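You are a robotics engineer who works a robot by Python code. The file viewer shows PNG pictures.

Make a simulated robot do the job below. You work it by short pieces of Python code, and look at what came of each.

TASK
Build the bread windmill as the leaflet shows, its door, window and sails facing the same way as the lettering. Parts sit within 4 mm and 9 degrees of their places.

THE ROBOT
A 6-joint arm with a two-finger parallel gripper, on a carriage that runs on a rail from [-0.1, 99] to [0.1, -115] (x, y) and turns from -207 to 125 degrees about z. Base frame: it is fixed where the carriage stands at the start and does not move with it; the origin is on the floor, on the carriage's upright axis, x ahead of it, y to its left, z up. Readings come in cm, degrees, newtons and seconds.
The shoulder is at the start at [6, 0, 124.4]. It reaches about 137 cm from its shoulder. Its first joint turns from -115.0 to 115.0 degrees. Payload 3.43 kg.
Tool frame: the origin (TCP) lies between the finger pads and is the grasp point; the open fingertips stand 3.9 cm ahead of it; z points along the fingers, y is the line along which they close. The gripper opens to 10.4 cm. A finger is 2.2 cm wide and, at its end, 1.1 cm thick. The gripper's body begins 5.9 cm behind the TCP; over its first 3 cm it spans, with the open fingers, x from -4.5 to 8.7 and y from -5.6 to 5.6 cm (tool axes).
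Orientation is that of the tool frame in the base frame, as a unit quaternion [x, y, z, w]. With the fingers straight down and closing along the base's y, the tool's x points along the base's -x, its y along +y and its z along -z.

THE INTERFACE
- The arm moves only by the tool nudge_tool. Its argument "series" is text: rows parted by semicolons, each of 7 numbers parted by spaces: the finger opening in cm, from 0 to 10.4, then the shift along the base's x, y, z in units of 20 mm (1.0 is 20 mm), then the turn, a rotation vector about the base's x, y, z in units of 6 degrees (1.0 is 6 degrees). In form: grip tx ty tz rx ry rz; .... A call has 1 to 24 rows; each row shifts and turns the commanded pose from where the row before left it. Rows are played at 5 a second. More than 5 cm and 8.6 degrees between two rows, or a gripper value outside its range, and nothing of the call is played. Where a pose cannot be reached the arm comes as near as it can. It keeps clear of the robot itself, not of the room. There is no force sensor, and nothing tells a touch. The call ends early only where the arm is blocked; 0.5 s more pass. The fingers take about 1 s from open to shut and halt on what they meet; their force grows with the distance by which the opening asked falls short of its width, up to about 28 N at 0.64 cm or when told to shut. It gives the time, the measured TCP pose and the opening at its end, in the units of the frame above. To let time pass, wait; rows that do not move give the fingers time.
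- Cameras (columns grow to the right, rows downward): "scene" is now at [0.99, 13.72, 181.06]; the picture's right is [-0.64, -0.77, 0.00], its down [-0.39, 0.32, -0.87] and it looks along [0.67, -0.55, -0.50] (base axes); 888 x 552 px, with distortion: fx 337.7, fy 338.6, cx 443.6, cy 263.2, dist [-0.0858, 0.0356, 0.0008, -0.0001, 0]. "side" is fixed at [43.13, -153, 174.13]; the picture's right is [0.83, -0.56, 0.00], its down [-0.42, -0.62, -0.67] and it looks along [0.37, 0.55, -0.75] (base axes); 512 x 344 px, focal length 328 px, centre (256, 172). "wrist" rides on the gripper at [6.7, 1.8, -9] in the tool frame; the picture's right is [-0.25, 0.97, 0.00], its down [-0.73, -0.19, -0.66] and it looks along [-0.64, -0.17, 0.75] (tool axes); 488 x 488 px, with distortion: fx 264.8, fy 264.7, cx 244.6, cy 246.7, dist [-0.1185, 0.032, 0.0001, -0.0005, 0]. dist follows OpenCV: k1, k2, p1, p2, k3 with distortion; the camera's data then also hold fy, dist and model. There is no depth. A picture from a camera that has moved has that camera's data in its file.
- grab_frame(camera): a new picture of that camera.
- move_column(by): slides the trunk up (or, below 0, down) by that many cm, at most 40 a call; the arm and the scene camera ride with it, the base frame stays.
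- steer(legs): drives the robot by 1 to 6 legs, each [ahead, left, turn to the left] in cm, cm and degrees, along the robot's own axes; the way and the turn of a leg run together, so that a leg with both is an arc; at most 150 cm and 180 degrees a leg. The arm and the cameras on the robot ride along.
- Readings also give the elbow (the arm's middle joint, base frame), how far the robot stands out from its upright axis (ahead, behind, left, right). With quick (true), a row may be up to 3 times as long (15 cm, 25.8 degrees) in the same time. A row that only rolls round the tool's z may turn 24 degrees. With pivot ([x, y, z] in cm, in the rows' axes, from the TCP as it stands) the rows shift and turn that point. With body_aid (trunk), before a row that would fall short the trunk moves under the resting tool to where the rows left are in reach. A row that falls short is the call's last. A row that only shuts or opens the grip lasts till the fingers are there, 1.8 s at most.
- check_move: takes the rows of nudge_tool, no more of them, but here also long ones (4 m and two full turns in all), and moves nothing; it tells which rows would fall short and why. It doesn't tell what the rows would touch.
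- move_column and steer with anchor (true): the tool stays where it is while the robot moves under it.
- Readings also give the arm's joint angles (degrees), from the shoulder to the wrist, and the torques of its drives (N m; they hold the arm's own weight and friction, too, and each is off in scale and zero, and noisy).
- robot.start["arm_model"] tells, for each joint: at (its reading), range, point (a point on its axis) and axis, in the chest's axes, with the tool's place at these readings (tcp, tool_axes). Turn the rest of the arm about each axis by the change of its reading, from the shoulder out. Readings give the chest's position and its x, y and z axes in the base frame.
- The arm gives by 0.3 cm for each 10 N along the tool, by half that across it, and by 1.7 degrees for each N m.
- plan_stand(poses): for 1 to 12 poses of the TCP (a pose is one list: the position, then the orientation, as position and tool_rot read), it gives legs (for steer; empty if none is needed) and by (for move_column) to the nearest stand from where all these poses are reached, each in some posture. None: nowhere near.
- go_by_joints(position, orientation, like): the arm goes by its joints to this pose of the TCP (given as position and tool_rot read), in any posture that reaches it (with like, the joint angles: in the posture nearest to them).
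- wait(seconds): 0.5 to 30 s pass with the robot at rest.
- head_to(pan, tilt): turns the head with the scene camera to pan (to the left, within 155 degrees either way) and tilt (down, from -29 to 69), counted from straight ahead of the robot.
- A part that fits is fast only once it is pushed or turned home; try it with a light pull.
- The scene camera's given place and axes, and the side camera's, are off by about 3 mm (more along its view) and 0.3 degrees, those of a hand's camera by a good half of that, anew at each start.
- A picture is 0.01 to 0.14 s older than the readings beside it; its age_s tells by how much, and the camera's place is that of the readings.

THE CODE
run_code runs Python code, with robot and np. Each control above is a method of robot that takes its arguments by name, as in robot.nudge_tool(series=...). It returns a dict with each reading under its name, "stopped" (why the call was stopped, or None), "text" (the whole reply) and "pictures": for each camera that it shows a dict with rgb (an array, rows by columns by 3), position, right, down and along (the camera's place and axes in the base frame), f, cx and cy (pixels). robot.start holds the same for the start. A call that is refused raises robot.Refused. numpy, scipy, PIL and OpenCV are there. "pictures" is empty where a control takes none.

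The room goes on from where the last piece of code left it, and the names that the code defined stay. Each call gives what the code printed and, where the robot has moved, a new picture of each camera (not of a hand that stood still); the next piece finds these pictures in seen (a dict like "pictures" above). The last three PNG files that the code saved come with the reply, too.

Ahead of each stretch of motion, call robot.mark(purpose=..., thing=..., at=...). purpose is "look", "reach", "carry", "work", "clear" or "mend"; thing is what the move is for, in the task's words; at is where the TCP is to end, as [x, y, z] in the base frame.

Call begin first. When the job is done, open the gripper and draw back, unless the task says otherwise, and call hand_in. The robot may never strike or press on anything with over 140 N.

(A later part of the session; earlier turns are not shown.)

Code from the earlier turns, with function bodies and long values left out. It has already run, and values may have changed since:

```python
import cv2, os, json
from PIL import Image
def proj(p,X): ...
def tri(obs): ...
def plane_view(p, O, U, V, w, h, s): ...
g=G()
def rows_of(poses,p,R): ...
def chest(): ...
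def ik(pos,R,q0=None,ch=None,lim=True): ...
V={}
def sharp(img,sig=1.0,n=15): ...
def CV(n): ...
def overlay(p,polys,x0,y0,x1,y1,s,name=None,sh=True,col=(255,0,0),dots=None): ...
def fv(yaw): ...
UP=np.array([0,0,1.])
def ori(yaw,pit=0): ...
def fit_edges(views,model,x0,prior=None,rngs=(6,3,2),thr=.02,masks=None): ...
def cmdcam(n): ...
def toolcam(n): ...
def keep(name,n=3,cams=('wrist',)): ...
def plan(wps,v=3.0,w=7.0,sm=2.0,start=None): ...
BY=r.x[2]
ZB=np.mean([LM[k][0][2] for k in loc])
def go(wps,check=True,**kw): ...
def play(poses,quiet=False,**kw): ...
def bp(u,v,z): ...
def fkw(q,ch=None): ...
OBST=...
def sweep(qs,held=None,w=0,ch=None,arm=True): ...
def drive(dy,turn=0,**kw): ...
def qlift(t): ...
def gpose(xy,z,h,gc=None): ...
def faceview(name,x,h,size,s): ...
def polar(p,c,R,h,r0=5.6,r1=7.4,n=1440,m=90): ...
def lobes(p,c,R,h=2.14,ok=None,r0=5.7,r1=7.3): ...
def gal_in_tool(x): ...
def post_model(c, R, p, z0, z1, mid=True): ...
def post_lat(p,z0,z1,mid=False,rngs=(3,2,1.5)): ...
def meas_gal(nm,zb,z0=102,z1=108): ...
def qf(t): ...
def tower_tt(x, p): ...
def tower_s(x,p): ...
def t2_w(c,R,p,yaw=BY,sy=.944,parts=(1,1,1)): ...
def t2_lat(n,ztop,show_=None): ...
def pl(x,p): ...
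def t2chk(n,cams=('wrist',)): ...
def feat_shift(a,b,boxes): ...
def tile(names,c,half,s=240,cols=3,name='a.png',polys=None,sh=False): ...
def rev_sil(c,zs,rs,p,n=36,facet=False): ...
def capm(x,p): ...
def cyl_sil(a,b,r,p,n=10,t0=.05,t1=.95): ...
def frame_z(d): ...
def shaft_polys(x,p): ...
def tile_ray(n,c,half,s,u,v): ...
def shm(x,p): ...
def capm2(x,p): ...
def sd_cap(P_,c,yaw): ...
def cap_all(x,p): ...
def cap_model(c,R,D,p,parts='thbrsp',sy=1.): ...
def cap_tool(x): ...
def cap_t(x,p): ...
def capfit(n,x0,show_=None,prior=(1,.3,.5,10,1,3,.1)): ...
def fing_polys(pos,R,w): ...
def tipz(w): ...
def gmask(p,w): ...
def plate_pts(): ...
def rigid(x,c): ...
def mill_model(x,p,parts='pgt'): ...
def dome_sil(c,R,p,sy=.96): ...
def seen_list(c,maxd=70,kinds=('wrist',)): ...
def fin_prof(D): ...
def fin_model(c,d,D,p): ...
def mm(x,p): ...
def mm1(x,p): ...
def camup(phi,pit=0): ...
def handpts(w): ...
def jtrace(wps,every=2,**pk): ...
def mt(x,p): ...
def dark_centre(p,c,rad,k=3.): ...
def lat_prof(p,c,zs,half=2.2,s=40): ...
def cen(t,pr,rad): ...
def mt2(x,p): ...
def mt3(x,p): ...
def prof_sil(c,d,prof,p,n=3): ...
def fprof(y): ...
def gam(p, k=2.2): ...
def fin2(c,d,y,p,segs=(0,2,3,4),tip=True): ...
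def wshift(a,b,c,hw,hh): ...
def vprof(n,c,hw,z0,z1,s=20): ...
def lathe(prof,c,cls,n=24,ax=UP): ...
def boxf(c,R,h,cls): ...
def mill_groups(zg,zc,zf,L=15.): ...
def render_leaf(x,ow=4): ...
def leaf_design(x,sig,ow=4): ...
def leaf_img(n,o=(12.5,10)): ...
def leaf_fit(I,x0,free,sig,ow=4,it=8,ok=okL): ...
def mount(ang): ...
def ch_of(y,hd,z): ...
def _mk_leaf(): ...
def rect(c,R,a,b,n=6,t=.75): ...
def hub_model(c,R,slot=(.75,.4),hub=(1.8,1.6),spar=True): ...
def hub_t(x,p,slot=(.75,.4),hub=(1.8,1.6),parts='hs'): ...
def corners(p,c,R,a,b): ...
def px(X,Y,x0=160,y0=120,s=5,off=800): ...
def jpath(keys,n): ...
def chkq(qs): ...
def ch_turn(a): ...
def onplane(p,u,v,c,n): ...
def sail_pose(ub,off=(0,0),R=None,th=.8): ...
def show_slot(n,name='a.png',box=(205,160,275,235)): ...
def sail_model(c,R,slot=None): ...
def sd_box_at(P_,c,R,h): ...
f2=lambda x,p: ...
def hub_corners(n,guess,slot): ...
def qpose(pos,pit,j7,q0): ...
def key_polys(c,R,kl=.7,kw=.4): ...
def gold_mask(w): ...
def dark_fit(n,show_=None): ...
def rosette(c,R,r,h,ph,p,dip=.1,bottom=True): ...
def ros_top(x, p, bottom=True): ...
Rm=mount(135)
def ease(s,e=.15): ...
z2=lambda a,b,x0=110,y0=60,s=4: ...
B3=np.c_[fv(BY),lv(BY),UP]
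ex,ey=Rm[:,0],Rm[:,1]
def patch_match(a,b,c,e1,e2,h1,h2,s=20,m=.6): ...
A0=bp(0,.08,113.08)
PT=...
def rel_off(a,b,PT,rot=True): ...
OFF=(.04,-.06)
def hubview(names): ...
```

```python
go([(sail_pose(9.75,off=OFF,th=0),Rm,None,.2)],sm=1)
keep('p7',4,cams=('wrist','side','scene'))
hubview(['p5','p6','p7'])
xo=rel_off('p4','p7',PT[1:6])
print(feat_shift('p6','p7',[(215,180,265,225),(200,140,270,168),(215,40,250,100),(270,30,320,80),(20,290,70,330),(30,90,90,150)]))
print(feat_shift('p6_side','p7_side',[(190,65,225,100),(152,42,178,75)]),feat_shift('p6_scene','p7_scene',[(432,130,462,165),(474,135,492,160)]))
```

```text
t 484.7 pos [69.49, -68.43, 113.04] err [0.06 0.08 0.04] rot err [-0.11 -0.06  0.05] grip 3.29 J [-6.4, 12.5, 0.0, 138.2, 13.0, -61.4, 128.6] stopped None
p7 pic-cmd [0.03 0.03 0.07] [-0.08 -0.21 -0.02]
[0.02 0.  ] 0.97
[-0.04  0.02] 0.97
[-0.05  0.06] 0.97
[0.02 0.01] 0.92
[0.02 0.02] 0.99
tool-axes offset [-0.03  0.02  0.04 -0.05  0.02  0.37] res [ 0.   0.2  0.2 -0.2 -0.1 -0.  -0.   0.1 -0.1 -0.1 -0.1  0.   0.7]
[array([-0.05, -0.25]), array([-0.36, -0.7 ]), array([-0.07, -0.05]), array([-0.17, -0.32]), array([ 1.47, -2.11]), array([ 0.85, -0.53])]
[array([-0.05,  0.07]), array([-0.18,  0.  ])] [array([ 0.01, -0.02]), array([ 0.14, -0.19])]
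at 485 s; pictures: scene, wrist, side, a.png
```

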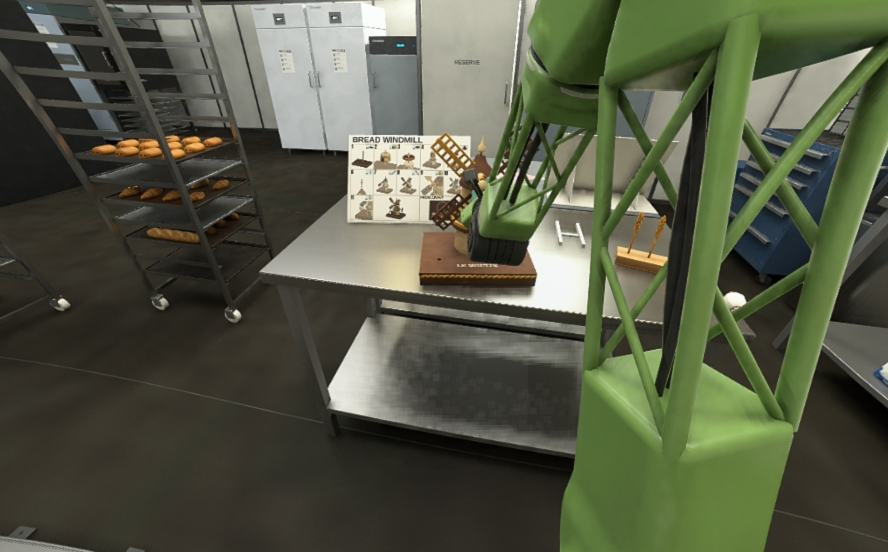

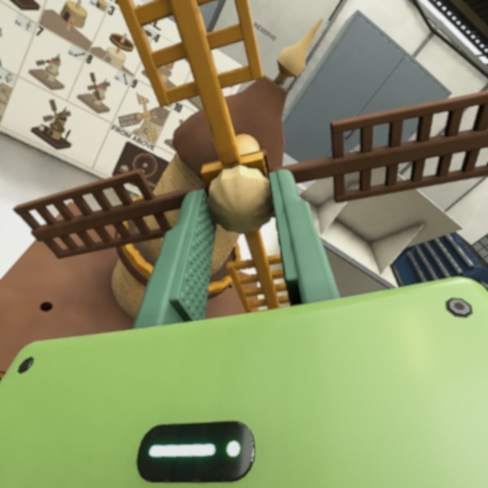

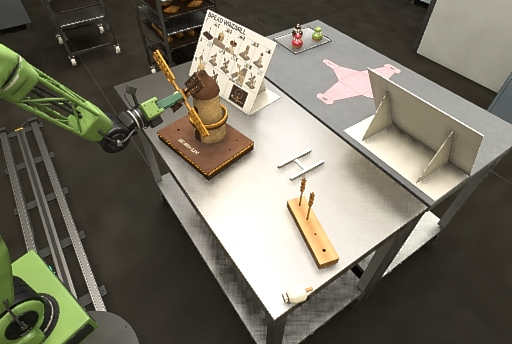

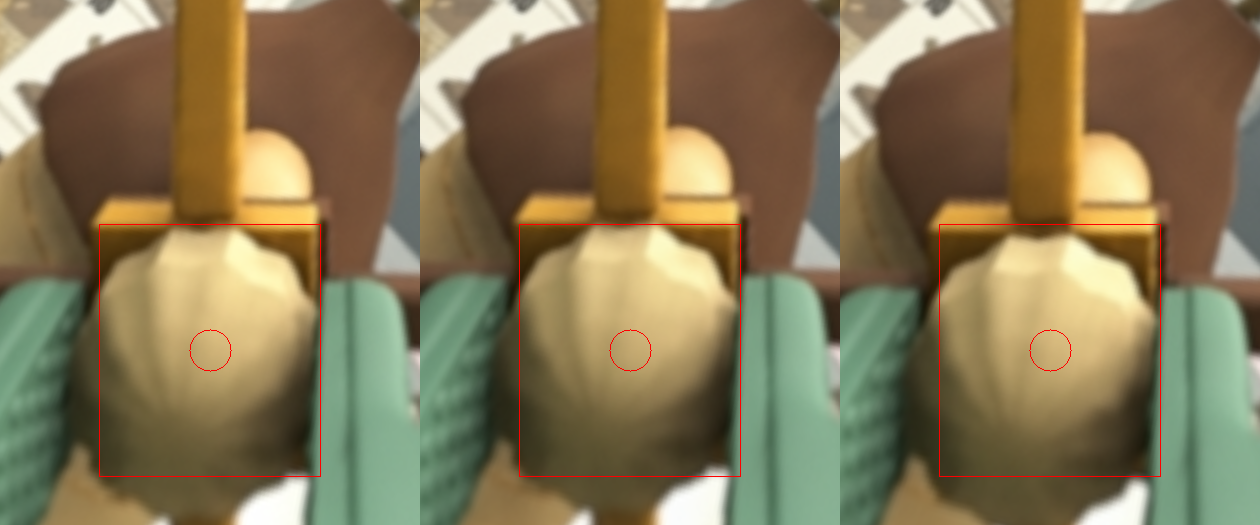

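```python
go([(sail_pose(9.36,off=OFF,th=0),Rm,None,.15)],sm=1)
keep('p8',4,cams=('wrist','side','scene'))
hubview(['p6','p7','p8'])
xo=rel_off('p4','p8',PT[1:6])
print(feat_shift('p6','p8',[(215,180,265,225),(200,140,270,168),(215,40,250,100),(270,30,320,80),(20,290,70,330),(30,90,90,150)]))
```

```text
t 485.7 pos [69.79, -68.5, 113.08] err [-0.02 -0.06  0.08] rot err [-0.03 -0.08 -0.02] grip 3.29 J [-6.3, 12.7, 0.0, 137.9, 13.0, -61.4, 128.6] stopped None
p8 pic-cmd [ 0.01  0.03 -0.  ] [ 0.02 -0.11  0.04]
[0.03 0.04] 0.95
[ 0.05 -0.05] 0.96
[ 0.03 -0.06] 0.96
[0.11 0.14] 0.91
[0.11 0.23] 0.98
tool-axes offset [-0.01  0.02 -0.16 -0.09  0.01  0.34] res [-0.   0.5  0.2 -0.1 -0.1 -0.1  0.1  0.1 -0.2 -0.1 -0.2  0.   0.7]
[array([-0.04, -0.05]), array([-0.31,  0.46]), array([-0.18,  0.56]), array([-0.11,  0.19]), array([-0.18,  0.33]), array([-0.08,  0.01])]
at 486 s; pictures: scene, wrist, side, a.png
```

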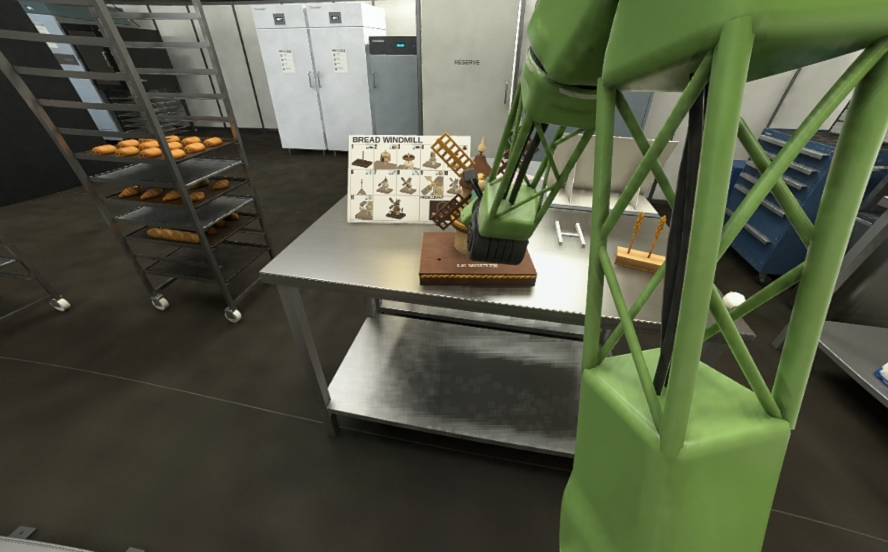

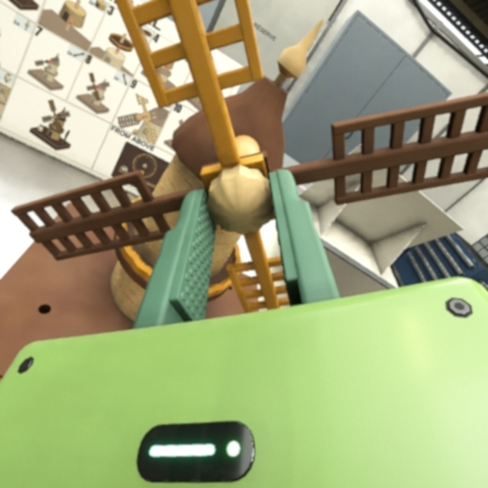

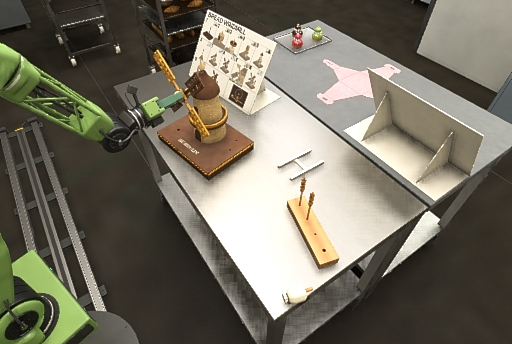

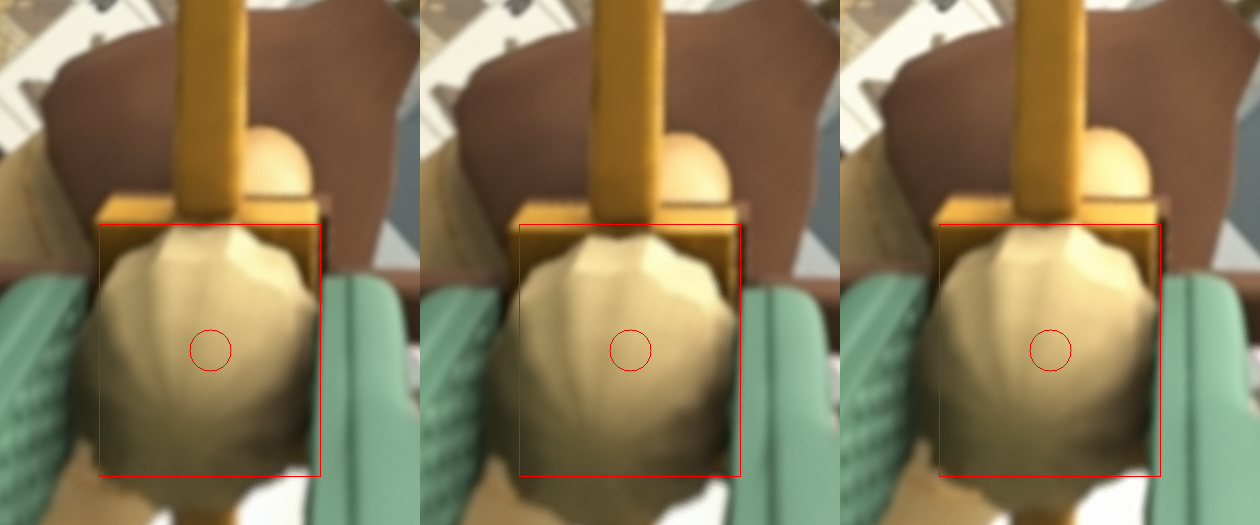

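```python
print(seen_list(np.array([88,-113.5,98]),45))
im=V['leaf1']['rgb'];print(im.shape)
Image.fromarray(cv2.resize(sharp(im,1.0,10),None,fx=2.5,fy=2.5,interpolation=cv2.INTER_CUBIC)).save('a.png')
print(seen_list(np.array([99,-45,100]),45))
```

```text
[(40, 'p1', 32, -38), (41, 'w5', 41, -36)]
(488, 488, 3)
[(27, 'h9', 7, 113), (30, 'leaf1', 43, -8), (35, 'h8', 7, 111), (40, 'i11', 46, 27), (41, 'h46', 46, -4), (43, 'k7', 37, 67), (43, 'k8', 37, 67), (44, 'k6', 38, 67), (45, 'h43', 1, 56), (45, 'k5', 40, 67)]
at 486 s; pictures: a.png
```

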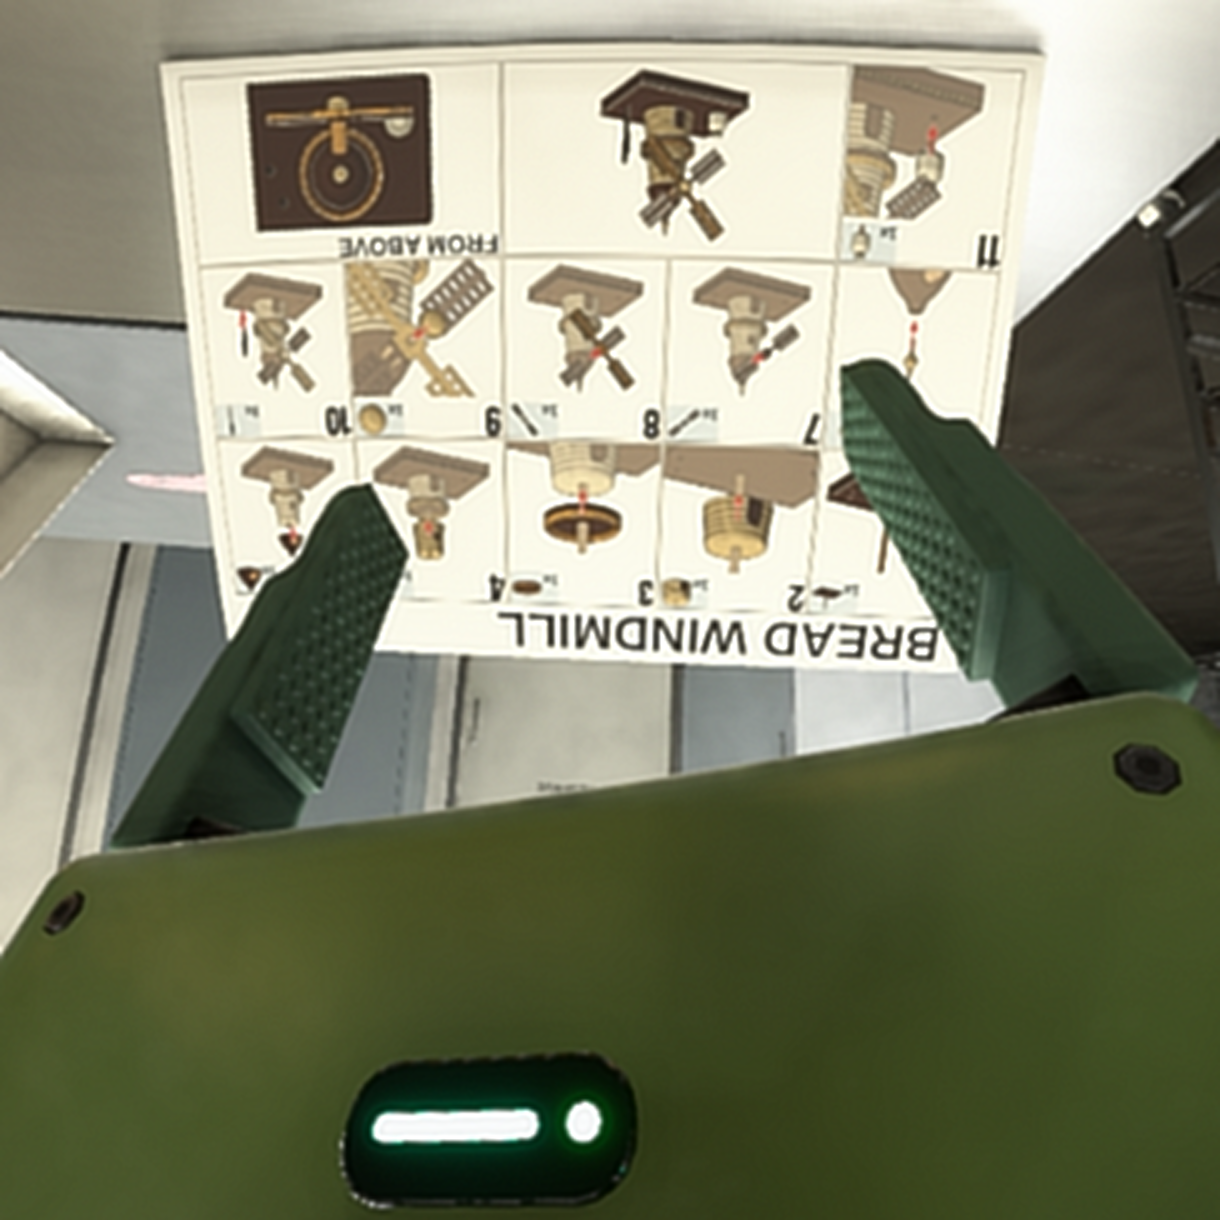

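```python
im=V['leaf1']['rgb'][::-1,::-1]
def zz(x0,y0,x1,y1,s,gam=.6):
    c=sharp(im,1.0,10)[y0:y1,x0:x1].astype(np.float32)/255
    return cv2.resize((np.clip(c,0,1)**gam*255).astype(np.uint8),None,fx=s,fy=s,interpolation=cv2.INTER_CUBIC)
a=zz(305,385,400,465,8,.5);b=zz(345,308,412,388,8,.8)
c=zz(80,380,152,465,7.5,.8);d=zz(180,385,255,465,8,.6)
H=640
row1=np.hstack([a,b]);row2=np.hstack([cv2.resize(c,(row1.shape[1]-d.shape[1],640)),d])
Image.fromarray(np.vstack([row1,row2])).save('a.png')
print(seen_list(np.array([88,-113.5,98]),70));print(seen_list(np.array([71.3,-131.5,90]),70))
tile(['p1','w5']+[s[1] for s in seen_list(np.array([88,-113.5,98]),70)[2:6]],np.array([88,-113.5,96.]),10,s=420,name='b.png')
```

```text
[(40, 'p1', 32, -38), (41, 'w5', 41, -36), (48, 'm5', 14, -51), (56, 'h45', 33, -68), (57, 'm6', 12, -54), (59, 'm13', 11, -57)]
[(51, 'w5', 43, -77)]
at 486 s; pictures: a.png, b.png
```

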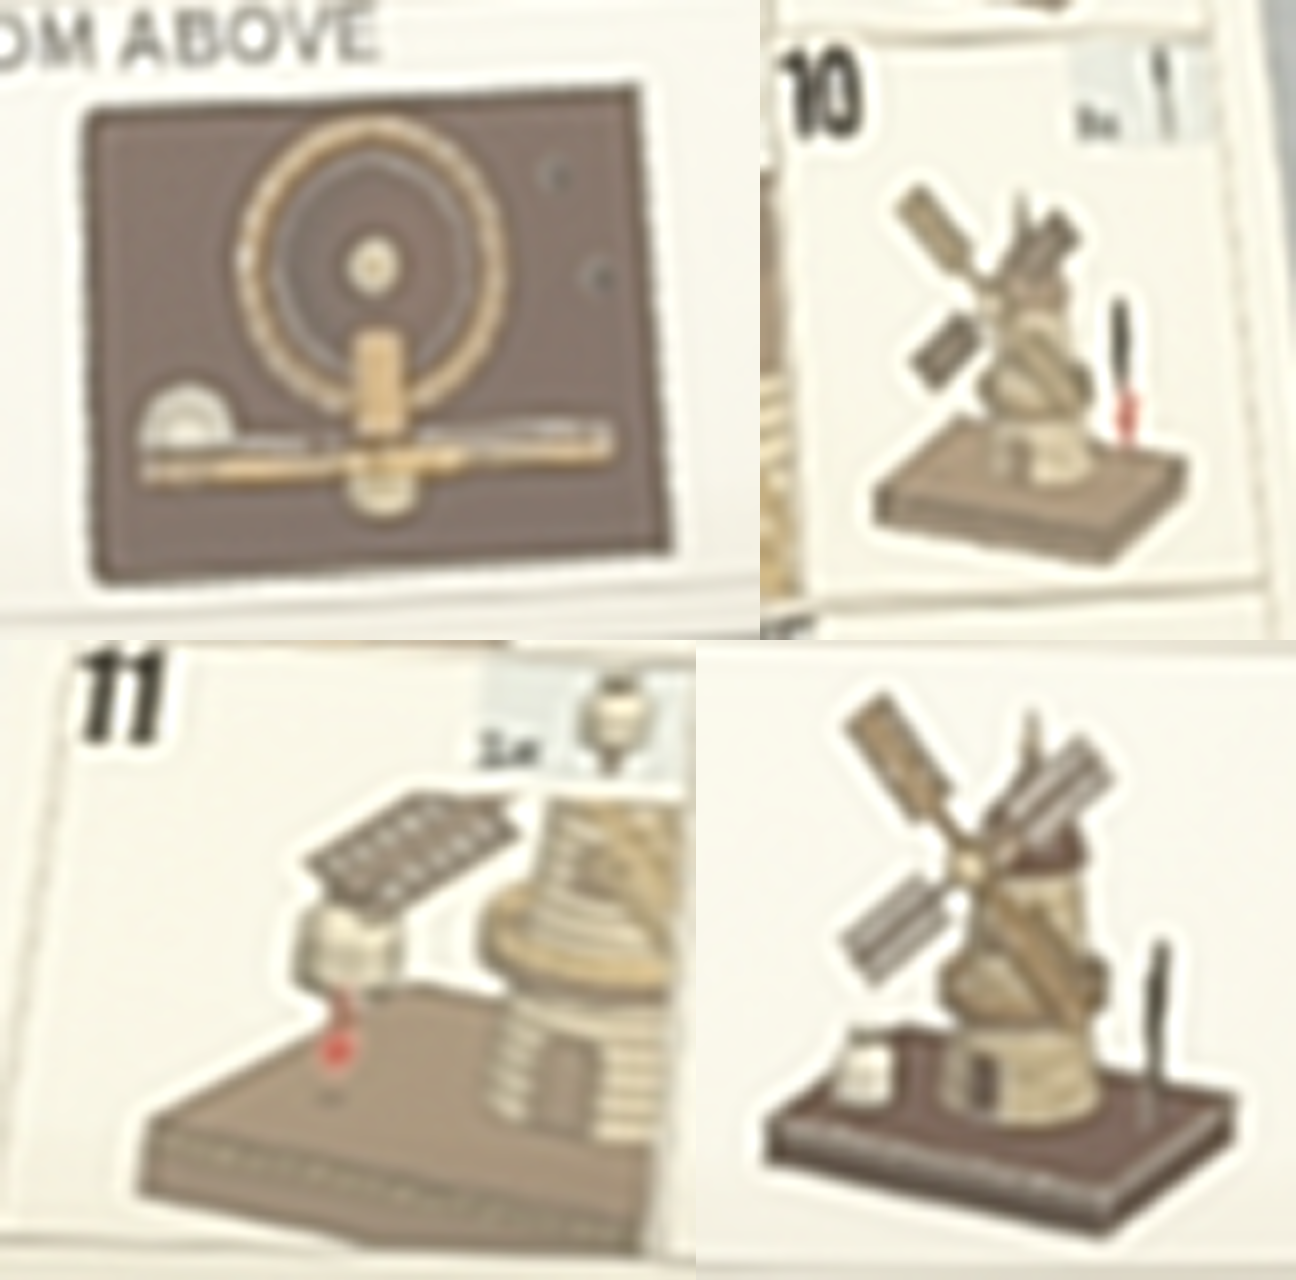

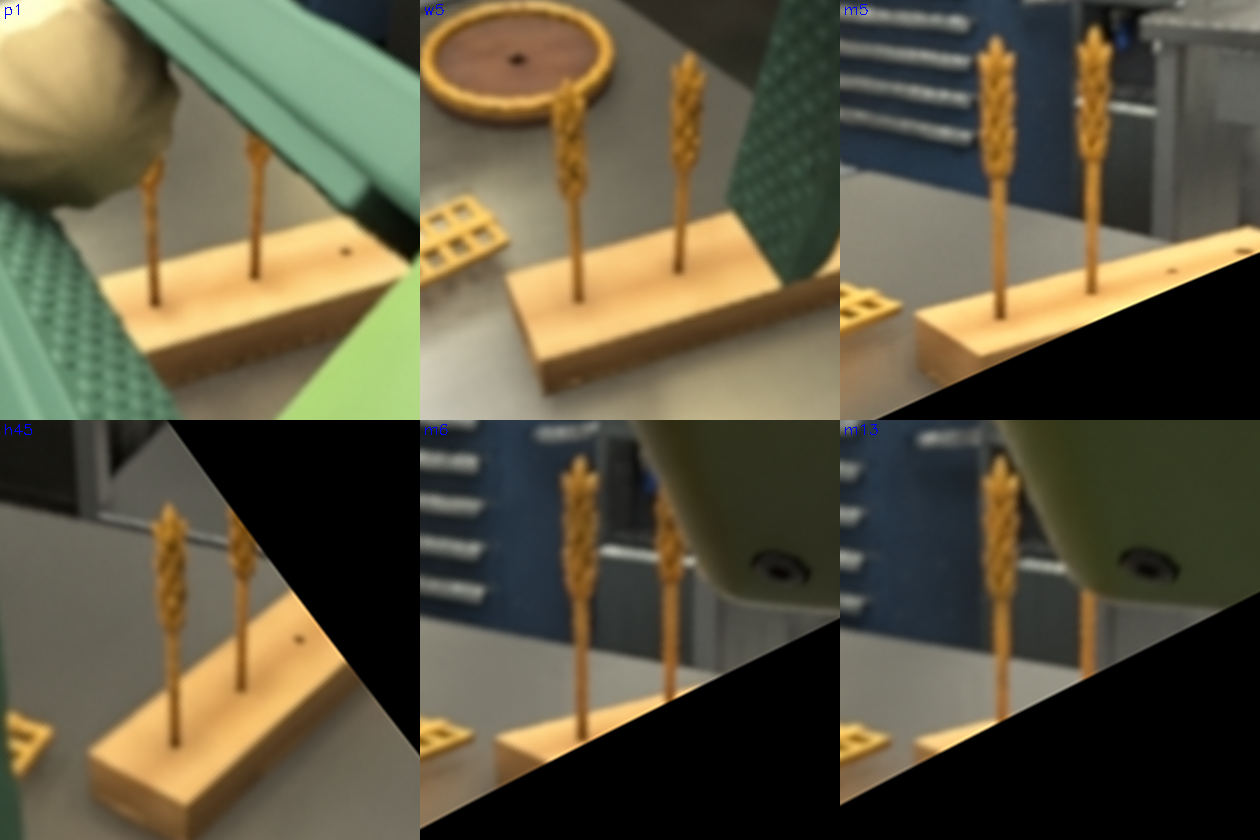

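```python
hR1=np.array([87.66,-75.32,ZB]);hR2=np.array([83.13,-78.23,ZB]);E1=np.array([88.7,-110.8,100]);E2=np.array([87.2,-116.1,100])
import io,contextlib
for cz in (84.56,102):
  for cy in (-92,-112):
    ch=ch_of(cy,0,cz)
    for tilt in (30,40):
      for yaw in (80,100):
        R=ori(yaw,tilt);o=[]
        for h in (hR1,hR2):
            q,e=ik(h+UP*9.5-R[:,2]*1,R,[-10,20,0,110,60,40,-60],ch)
            with contextlib.redirect_stdout(io.StringIO()): m=sweep([q],None,3,ch)
            o.append((q[[0,1,3,4,5,6]].round().astype(int).tolist(),round(e,2),{k:m[k][0] for k in('dsail','gsail','cap','gallery')}))
        print(cz,cy,tilt,yaw,*o)
```

```text
84.56 -92 30 80 ([-4, 30, 93, 36, 55, -97], 0.0, {'dsail': 1.4, 'gsail': 5.5, 'cap': 3.7, 'gallery': 0.8}) ([-2, 27, 99, 37, 54, -100], 0.0, {'dsail': 1.8, 'gsail': 2.8, 'cap': 5.5, 'gallery': 2.9})
84.56 -92 30 100 ([-4, 33, 87, 33, 67, -111], 0.0, {'dsail': 2.3, 'gsail': 7.1, 'cap': 4.2, 'gallery': 1.3}) ([-2, 30, 94, 33, 65, -114], 0.0, {'dsail': 3.3, 'gsail': 4.1, 'cap': 5.8, 'gallery': 3.3})
84.56 -92 40 80 ([-2, 31, 95, 49, 56, -107], 0.0, {'dsail': 2.2, 'gsail': 5.2, 'cap': 4.8, 'gallery': 0.7}) ([0, 27, 101, 50, 56, -111], 0.0, {'dsail': 3.6, 'gsail': 3.1, 'cap': 6.8, 'gallery': 2.7})
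84.56 -92 40 100 ([-2, 34, 88, 42, 71, -117], 0.0, {'dsail': 3.4, 'gsail': 7.3, 'cap': 5.5, 'gallery': 1.2}) ([0, 31, 94, 42, 70, -121], 0.0, {'dsail': 4.2, 'gsail': 4.2, 'cap': 7.1, 'gallery': 3.2})
84.56 -112 30 80 ([-18, 33, 87, 35, 51, -83], 0.0, {'dsail': 2.3, 'gsail': 5.5, 'cap': 3.7, 'gallery': 0.8}) ([-17, 29, 94, 37, 48, -86], 0.0, {'dsail': 2.2, 'gsail': 2.8, 'cap': 5.5, 'gallery': 2.9})
84.56 -112 30 100 ([-17, 36, 81, 34, 63, -99], 0.0, {'dsail': 3.2, 'gsail': 7.1, 'cap': 4.2, 'gallery': 1.3}) ([-16, 32, 89, 35, 61, -102], 0.0, {'dsail': 3.1, 'gsail': 4.1, 'cap': 5.8, 'gallery': 3.3})
84.56 -112 40 80 ([-16, 33, 90, 50, 49, -96], 0.0, {'dsail': 3.0, 'gsail': 5.2, 'cap': 4.8, 'gallery': 0.7}) ([-15, 29, 98, 52, 48, -100], 0.0, {'dsail': 4.9, 'gsail': 3.1, 'cap': 6.8, 'gallery': 2.7})
84.56 -112 40 100 ([-15, 37, 83, 45, 65, -107], 0.0, {'dsail': 4.4, 'gsail': 7.3, 'cap': 5.5, 'gallery': 1.2}) ([-14, 33, 91, 46, 63, -111], 0.0, {'dsail': 5.7, 'gsail': 4.2, 'cap': 7.1, 'gallery': 3.2})
102 -92 30 80 ([-4, 39, 101, 46, 42, -111], 0.0, {'dsail': 1.7, 'gsail': 5.5, 'cap': 3.7, 'gallery': 0.8}) ([-2, 36, 108, 49, 41, -117], 0.0, {'dsail': 2.8, 'gsail': 2.8, 'cap': 5.5, 'gallery': 2.9})
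102 -92 30 100 ([-4, 41, 95, 38, 54, -122], 0.0, {'dsail': 2.0, 'gsail': 7.1, 'cap': 4.2, 'gallery': 1.3}) ([-2, 38, 102, 39, 51, -126], 0.0, {'dsail': 3.6, 'gsail': 4.1, 'cap': 5.8, 'gallery': 3.3})
102 -92 40 80 ([-2, 40, 103, 60, 47, -125], 0.0, {'dsail': 3.7, 'gsail': 5.2, 'cap': 4.8, 'gallery': 0.7}) ([0, 37, 109, 62, 46, -130], 0.0, {'dsail': 3.9, 'gsail': 3.1, 'cap': 6.8, 'gallery': 2.7})
102 -92 40 100 ([-2, 43, 96, 48, 59, -130], 0.0, {'dsail': 4.1, 'gsail': 7.3, 'cap': 5.5, 'gallery': 1.2}) ([0, 40, 102, 48, 58, -134], 0.0, {'dsail': 6.0, 'gsail': 4.2, 'cap': 7.1, 'gallery': 3.2})
102 -112 30 80 ([-18, 41, 96, 46, 38, -98], 0.0, {'dsail': 3.2, 'gsail': 5.5, 'cap': 3.7, 'gallery': 0.8}) ([-17, 38, 103, 50, 35, -104], 0.0, {'dsail': 2.2, 'gsail': 2.8, 'cap': 5.5, 'gallery': 2.9})
102 -112 30 100 ([-17, 43, 90, 40, 50, -110], 0.0, {'dsail': 3.8, 'gsail': 7.1, 'cap': 4.2, 'gallery': 1.3}) ([-16, 40, 98, 42, 47, -115], 0.0, {'dsail': 4.1, 'gsail': 4.1, 'cap': 5.8, 'gallery': 3.3})
102 -112 40 80 ([-16, 41, 98, 64, 40, -115], 0.0, {'dsail': 3.4, 'gsail': 5.2, 'cap': 4.8, 'gallery': 0.7}) ([-15, 38, 106, 68, 39, -122], 0.0, {'dsail': 4.7, 'gsail': 3.1, 'cap': 6.8, 'gallery': 2.7})
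102 -112 40 100 ([-15, 44, 91, 52, 54, -120], 0.0, {'dsail': 6.1, 'gsail': 7.3, 'cap': 5.5, 'gallery': 1.2}) ([-14, 41, 99, 54, 52, -126], 0.0, {'dsail': 5.9, 'gsail': 4.2, 'cap': 7.1, 'gallery': 3.2})
at 486 s; pictures: none, as the robot has not moved
```

```python
robot.mark(purpose='clear',thing='hub button',at=[float(x) for x in sail_pose(13.8,off=OFF,th=0).round(1)])
ps=[(sail_pose(9.40,off=OFF,th=0),Rm,3.5),(sail_pose(9.46,off=OFF,th=0),Rm,4.0),(sail_pose(9.5,off=OFF,th=0),Rm,4.4),(sail_pose(9.55,off=OFF,th=0),Rm,4.4)]
ps+=plan([(sail_pose(10.5,off=OFF,th=0),Rm,4.4,.6),(sail_pose(13.8,off=OFF,th=0),Rm,4.4,1.3)],sm=1.5,start=ps[-1])
print(len(ps),robot.check_move(series='; '.join(rows_of(ps,g.pos,g.R)))['text'][:80])
play(ps)
keep('p9',4,cams=('wrist','side','scene'))
hubview(['p2','p8','p9'])
Image.fromarray(cv2.resize(sharp(V['p9']['rgb'],1,10)[60:260,140:340],None,fx=5,fy=5,interpolation=cv2.INTER_CUBIC)).save('b.png')
```

```text
10 every row is in reach
t 488.9 pos [65.57, -69.38, 113.12] err [ 0.12 -0.11  0.12] rot err [-0.09 -0.21  0.12] grip 4.36 J [-7.4, 10.0, 0.0, 142.3, 14.0, -63.2, 128.5] stopped None
p9 pic-cmd [0.07 0.01 0.07] [-0.02 -0.3   0.01]
at 489 s; pictures: scene, wrist, side, a.png, b.png
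```

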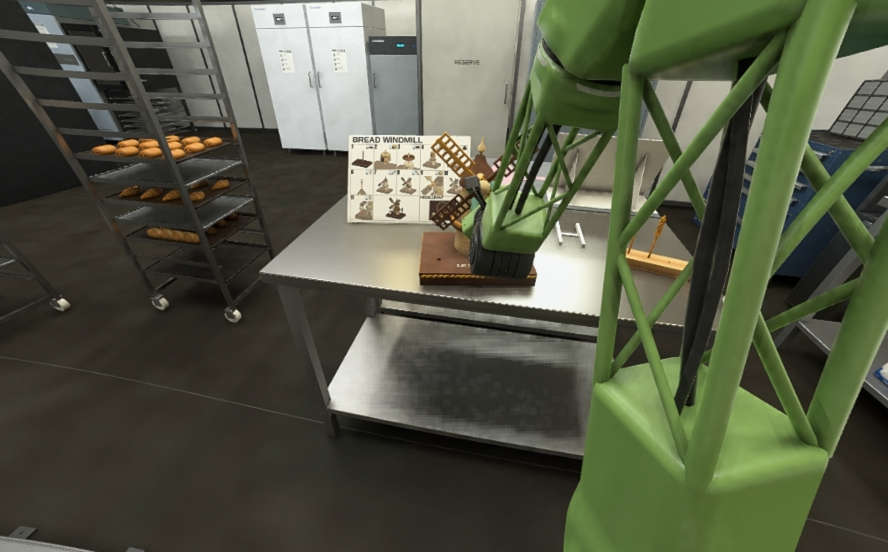

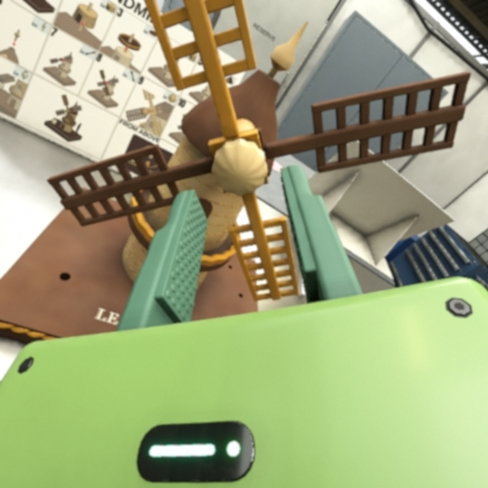

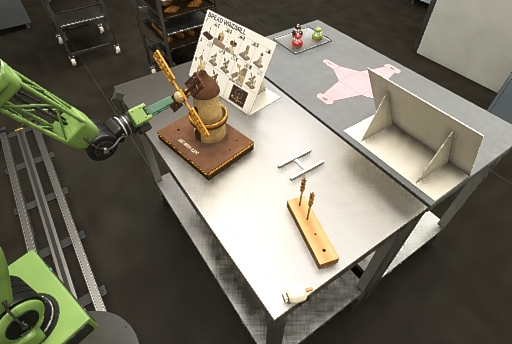

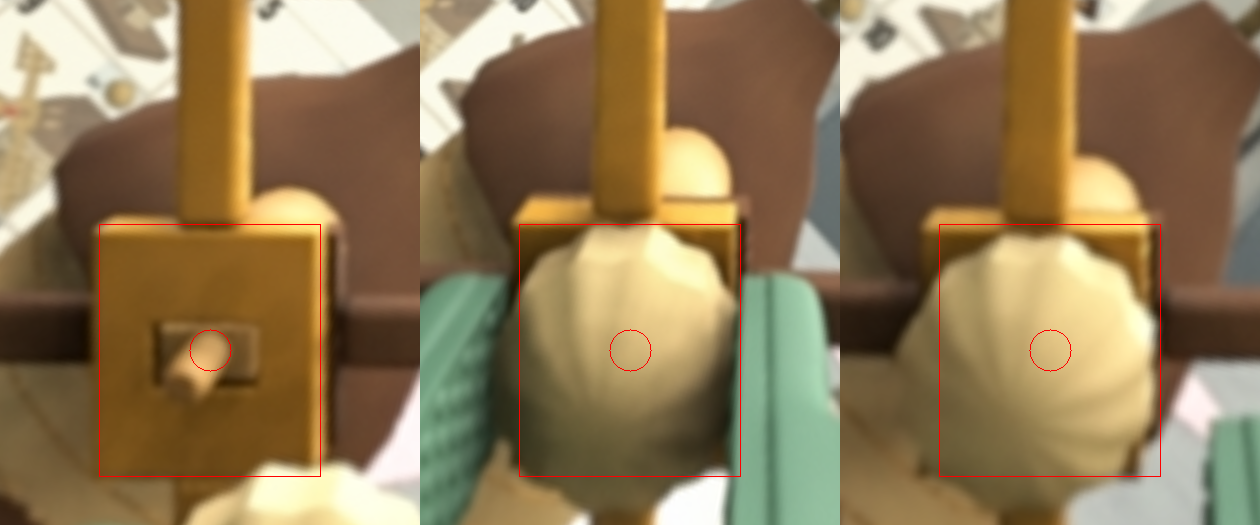

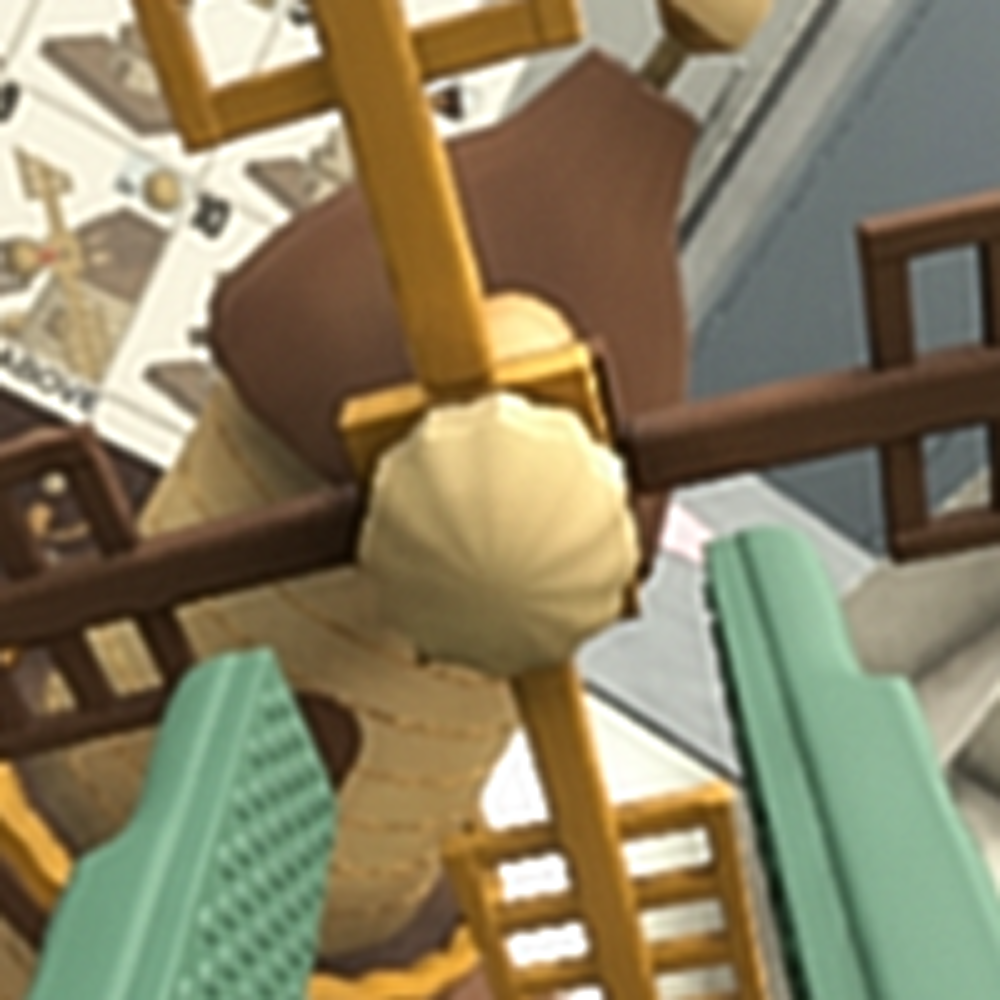

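```python
p=toolcam('p9')
x,sd,ne,md=fit_edges([p],ros_top,[0,-.1,2.88+4.25,1.76,.99,-1,1],prior=[.3,.3,.4,.01,.02,5,.01],rngs=(4,2,2))
print(x.round(2),sd.round(2),ne,md)
P0,R0=V['p9']['cmd'];print(((P0+R0@x[:3])-bp(0,0,0))@B3)
xo=rel_off('p2','p9',PT[1:6])
a=overlay(p,[q[None] for q in ros_top(x,p)[0]],195,115,295,215,6)
Image.fromarray(a).save('a.png')
ims=[]
for n in ('w5','m5','h45','p1'):
    p=CV(n);uv=proj(p,np.array([[88,-113.5,96.]]))[0].round().astype(int);x0,y0=max(0,uv[0]-65),max(0,uv[1]-65);x0=min(x0,358);y0=min(y0,358)
    ims.append(overlay(p,[np.array([[*E[:2],90.8],[*E[:2],103.3]]) for E in (E1,E2)],x0,y0,x0+130,y0+130,5))
Image.fromarray(np.vstack([np.hstack(ims[:2]),np.hstack(ims[2:])])).save('b.png')
```

```text
[-0.08 -0.14  7.27  1.76  1.05  1.29  1.02] [0.06 0.02 0.16 0.01 0.04 0.52 0.01] 48 0.18038314179075868
[ -9.41   0.19 112.84]
[-0.05 -0.22] 0.26
[-0.02 -0.16] 0.94
[-0.04 -0.13] 0.99
[ 0.02 -0.18] 0.71
[ 0.07 -0.14] 0.98
tool-axes offset [-0.01  0.17  0.01 -0.24  0.03  0.05] res [ 0.2 -0.1 -0.2  0.  -0.   0.1 -0.5  0.1  0.1]
at 489 s; pictures: a.png, b.png
```

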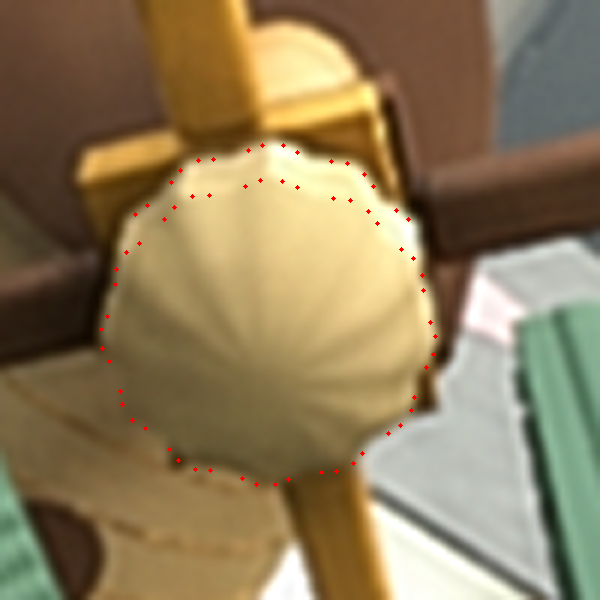

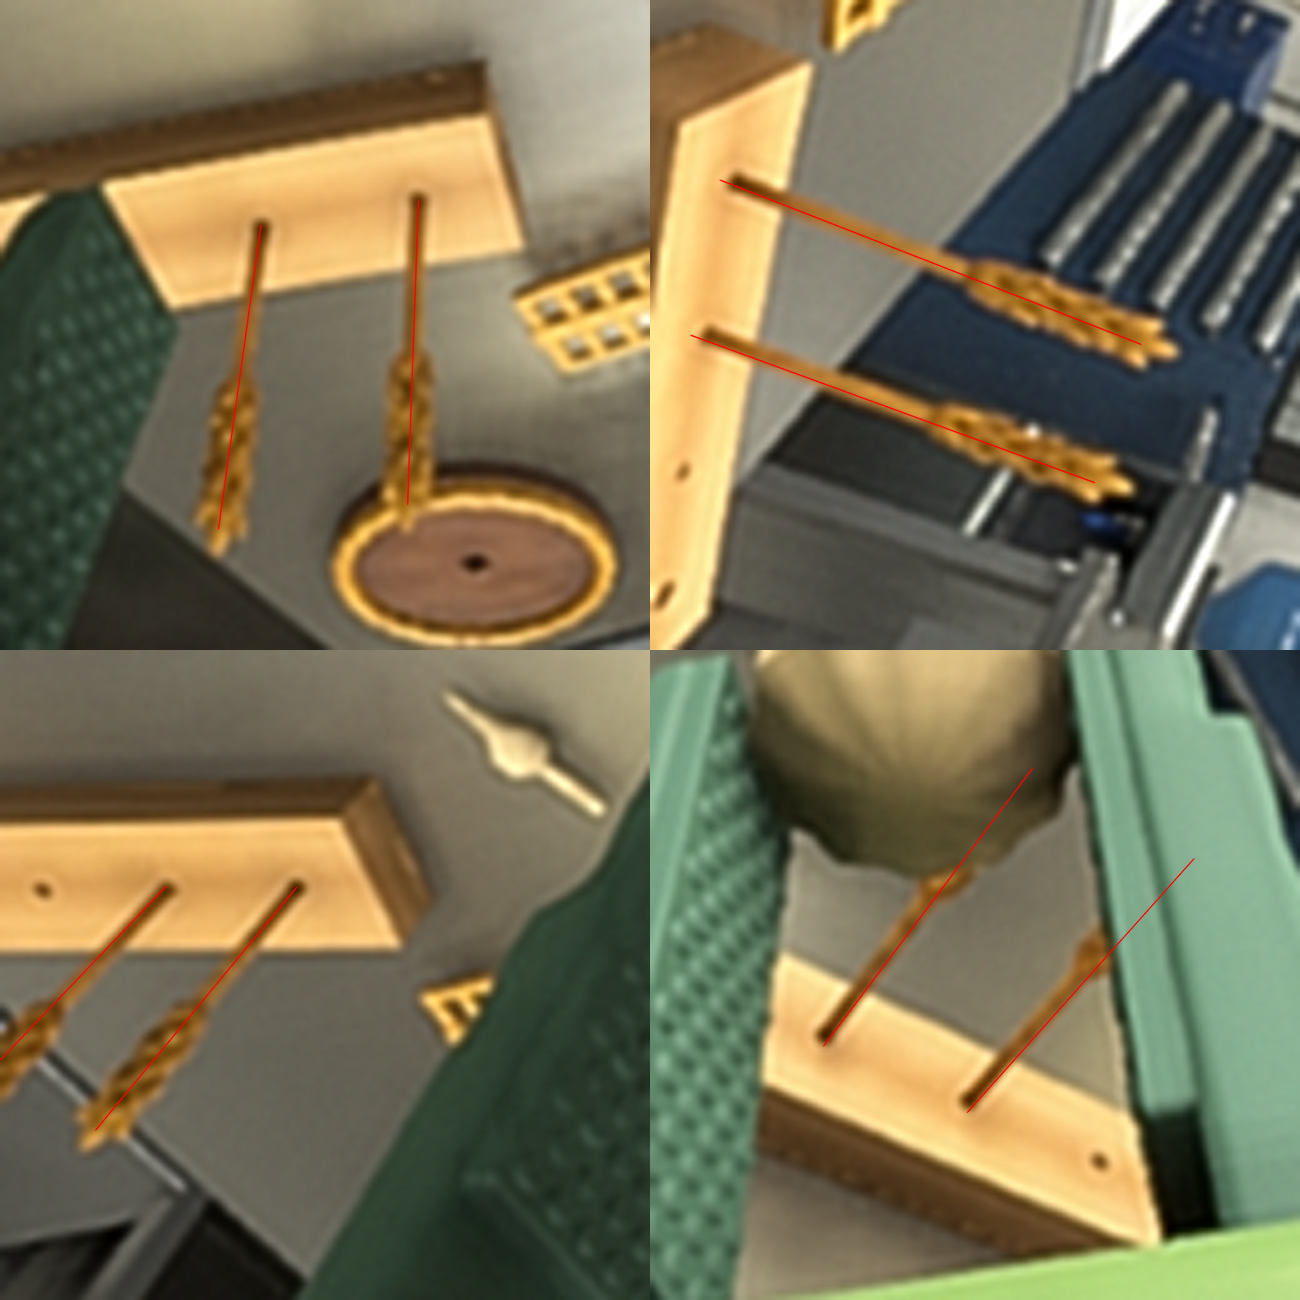

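```python
org={}
for n in ('w5','m5','h45','p1'):
    p=CV(n);uv=proj(p,np.array([[88,-113.5,96.]]))[0].round().astype(int);x0,y0=max(0,uv[0]-65),max(0,uv[1]-65);org[n]=(min(x0,358),min(y0,358))
T0={'w5':(0,0),'m5':(650,0),'h45':(0,650),'p1':(650,650)}
def ob(n,a,b): return (CV(n),(a-T0[n][0]+.5)/5-.5+org[n][0],(b-T0[n][1]+.5)/5-.5+org[n][1])
print('foot1',tri([ob('w5',419,201),ob('m5',734,181),ob('h45',297,887),ob('p1',826,1035)]))
print('foot2',tri([ob('w5',262,230),ob('m5',707,333),ob('h45',168,889),ob('p1',969,1101)]))
print('top1',tri([ob('w5',406,528),ob('m5',1178,351),ob('h45',84,1148)]))
print('top2',tri([ob('w5',217,552),ob('m5',1133,490)]))
print('headlow1',tri([ob('w5',412,352),ob('m5',970,268),ob('h45',203,1000)]))
sideV=CV('p9_side')
overlay(sideV,[np.array([[*E[:2],91.0],[*E[:2],104.3]]) for E in (E1,E2)],270,165,350,275,8,'a.png')
```

```text
foot1 (array([  88.62, -110.59,   91.19]), [0.12, 0.06, 0.14, 0.15])
foot2 (array([  87.27, -115.91,   91.15]), [0.11, 0.09, 0.16, 0.1])
top1 (array([  88.64, -110.58,  104.27]), [0.18, 0.18, 0.13])
top2 (array([  86.89, -115.6 ,  104.5 ]), [0.14, 0.14])
headlow1 (array([  88.55, -110.45,   97.85]), [0.24, 0.24, 0.29])
at 489 s; pictures: a.png
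```

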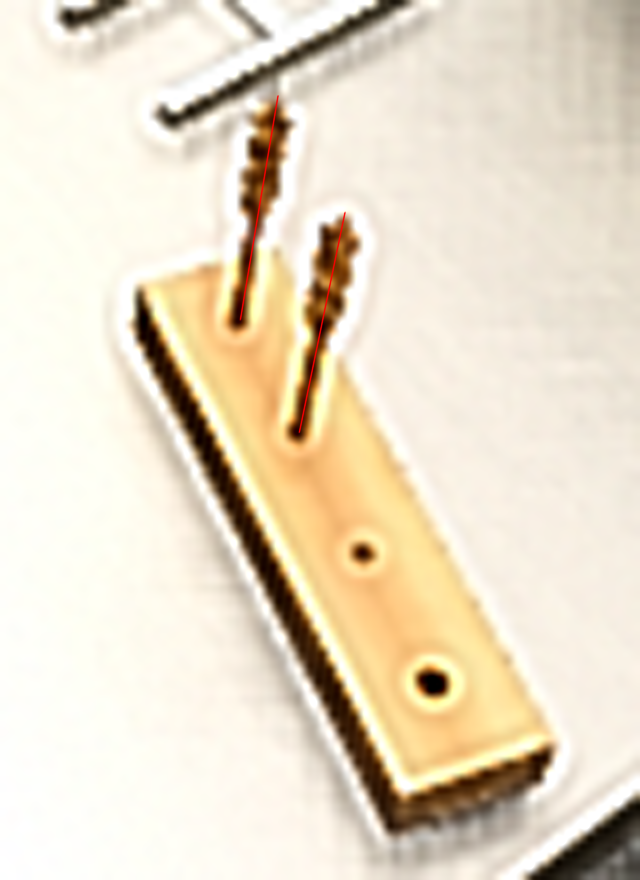

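```python
OBST['button']=lambda P_:np.linalg.norm(P_-bp(-10.2,0,113),axis=1)-1.8
qn=np.array(g.last['joint angles'],float);x_,y_,h_=g.last['robot x, y, heading'];cz=chest()[0][2];print(x_,y_,h_,cz,chest()[0])
chs=[ch_of(y_+(-113.5-y_)*t,h_+(7-h_)*t,cz) for t in np.linspace(0,1,14)]
sweep([qn]*14,None,4.4,chs)
print(fkw(qn,chs[-1])[0])
TILT=30
Re=ori(10,TILT);F1=np.array([88.62,-110.6,100.6]);G1=F1-Re[:,2]*.35
qh,e=ik(G1-Re[:,2]*8,Re,[5,20,0,110,0,20,0],chs[-1]);print(qh.round(1),e)
qg,e=ik(G1,Re,qh,chs[-1]);print(qg.round(1),e)
for h in (hR1,hR2):
    Rp=ori(100,TILT);q,e=ik(h+UP*9.7-Rp[:,2]*.35,Rp,[-10,20,0,110,60,40,-60],chs[-1]);print(q.round(1),e);sweep([q],None,2.6,chs[-1])
```

```text
0.12 -91.55 15.9 84.55 [  0.09 -91.88  84.55]
{'post': (13.3, 0), 't1': (13.8, 0), 't2': (8.9, 0), 'cap': (3.3, 1), 'gallery': (11.2, 0), 'finial': (13.1, 0), 'dsail': (4.9, 0), 'gsail': (4.1, 0), 'button': (2.1, 1)}
[  68.07 -101.62  113.2 ]
[  7.3  19.3   0.  104.4  11.4  27.1 -19.1] 1.6650796642240293e-06
[  6.8  25.1   0.  104.3  13.4  21.5 -20.9] 3.086121198212004e-07
[-10.7  36.5   0.   80.6  33.8  63.  -98. ] 1.4505987150942399e-06
{'table': (11.3, 0), 'base': (7.3, 0), 'post': (7.4, 0), 't1': (2.8, 0), 't2': (3.0, 0), 'cap': (4.0, 0), 'gallery': (1.1, 0), 'finial': (11.4, 0), 'dsail': (2.8, 0), 'gsail': (7.0, 0), 'button': (13.0, 0)}
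[  -9.8   32.4    0.    88.8   35.    60.1 -101.4] 1.227880563072371e-06
{'table': (11.3, 0), 'base': (7.3, 0), 'post': (9.4, 0), 't1': (4.6, 0), 't2': (4.9, 0), 'cap': (5.6, 0), 'gallery': (3.0, 0), 'finial': (13.0, 0), 'dsail': (2.7, 0), 'gsail': (3.7, 0), 'button': (12.1, 0)}
at 489 s; pictures: none, as the robot has not moved
```

```python
robot.mark(purpose='reach',thing='wheat ear',at=[float(x) for x in G1.round(1)])
drive(-22,7.7-15.9)
print(g.last['joint angles'],chest())
qn=np.array(g.last['joint angles'],float)
qh,e=ik(G1-Re[:,2]*8,Re,[5,20,0,110,0,20,0]);print(qh.round(1),e)
qa=np.array([-2,11,0,128,6,-32,80.]);qb=np.array([4,15,0,112,5,5,15.])
qs=jpath([qn,qa,qb,qh],20)
for q in qs:
    p,R=fkw(q);print(q[[0,1,3,4,5,6]].round(1),p.round(1),R[:,2].round(2))
_=sweep(qs,None,4.2)
keep('q0',3,cams=('wrist','scene'))
```

```text
drive [0.47, -113.37, 8.2] [68.03, -100.39, 112.94] None 4.36 
[-7.4, 10.1, 0.0, 142.3, 13.9, -63.2, 128.5] (array([   0.09, -113.46,   84.48]), array([[ 0.99, -0.14,  0.  ],
       [ 0.14,  0.99,  0.  ],
       [ 0.  ,  0.  ,  1.  ]]))
[  8.7  19.2   0.  104.5  11.5  27.1 -19.4] 1.6979710839913033e-06
[ -7.4  10.1 142.3  13.9 -63.2 128.5] [  68.  -100.1  113. ] [1.   0.06 0.  ]
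[ -6.5  10.1 140.   12.2 -58.3 121.3] [ 69.6 -99.9 113.1] [ 1.    0.08 -0.04]
[ -5.7  10.2 137.8  10.6 -53.5 114. ] [ 71.1 -99.8 113.2] [ 0.99  0.09 -0.09]
[ -4.8  10.3 135.5   9.1 -48.6 106.5] [ 72.6 -99.8 113.2] [ 0.99  0.11 -0.13]
[ -4.   10.5 133.3   7.8 -43.8  99. ] [  73.9 -100.   113.3] [ 0.98  0.12 -0.18]
[ -3.2  10.7 131.1   6.8 -39.   91.4] [  75.2 -100.3  113.3] [ 0.97  0.12 -0.22]
[ -2.4  10.9 129.    6.2 -34.2  83.6] [  76.4 -100.8  113.3] [ 0.96  0.12 -0.27]
[ -1.6  11.1 126.9   5.9 -29.5  75.8] [  77.6 -101.4  113.4] [ 0.94  0.11 -0.32]
[ -0.8  11.4 124.7   5.7 -24.7  67.6] [  78.6 -102.   113.3] [ 0.92  0.1  -0.37]
[ -0.1  11.9 122.6   5.5 -20.1  59.3] [  79.7 -102.6  113.3] [ 0.9   0.1  -0.41]
[  0.6  12.3 120.5   5.3 -15.4  50.9] [  80.6 -103.2  113.1] [ 0.88  0.09 -0.46]
[  1.4  12.9 118.4   5.2 -10.7  42.4] [  81.5 -103.9  112.9] [ 0.86  0.09 -0.51]
[  2.1  13.5 116.4   5.1  -6.   34. ] [  82.3 -104.6  112.6] [ 0.83  0.08 -0.56]
[  2.9  14.1 114.5   5.   -1.4  25.8] [  82.9 -105.5  112.2] [ 0.79  0.07 -0.61]
[  3.7  14.8 112.6   5.    3.3  17.7] [  83.5 -106.4  111.8] [ 0.76  0.06 -0.65]
[  4.6  15.5 110.9   5.2   8.1  10. ] [  83.9 -107.4  111.2] [ 0.71  0.06 -0.7 ]
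[  5.5  16.3 109.2   6.1  12.8   2.4] [  84.2 -108.5  110.5] [ 0.66  0.05 -0.75]
[  6.6  17.2 107.6   7.7  17.6  -5. ] [  84.4 -109.5  109.7] [ 0.61  0.06 -0.79]
[  7.6  18.2 106.    9.5  22.4 -12.3] [  84.5 -110.4  108.8] [ 0.55  0.07 -0.83]
[  8.7  19.2 104.5  11.5  27.1 -19.4] [  84.5 -111.3  107.8] [ 0.49  0.09 -0.87]
{'ears': (2.0, 19), 'holder': (14.0, 19), 'dsail': (14.0, 6)}
q0 pic-cmd [ 0.2  -0.07  0.12] [-0.   -0.1  -0.18]
at 491 s; pictures: scene, wrist, side
```

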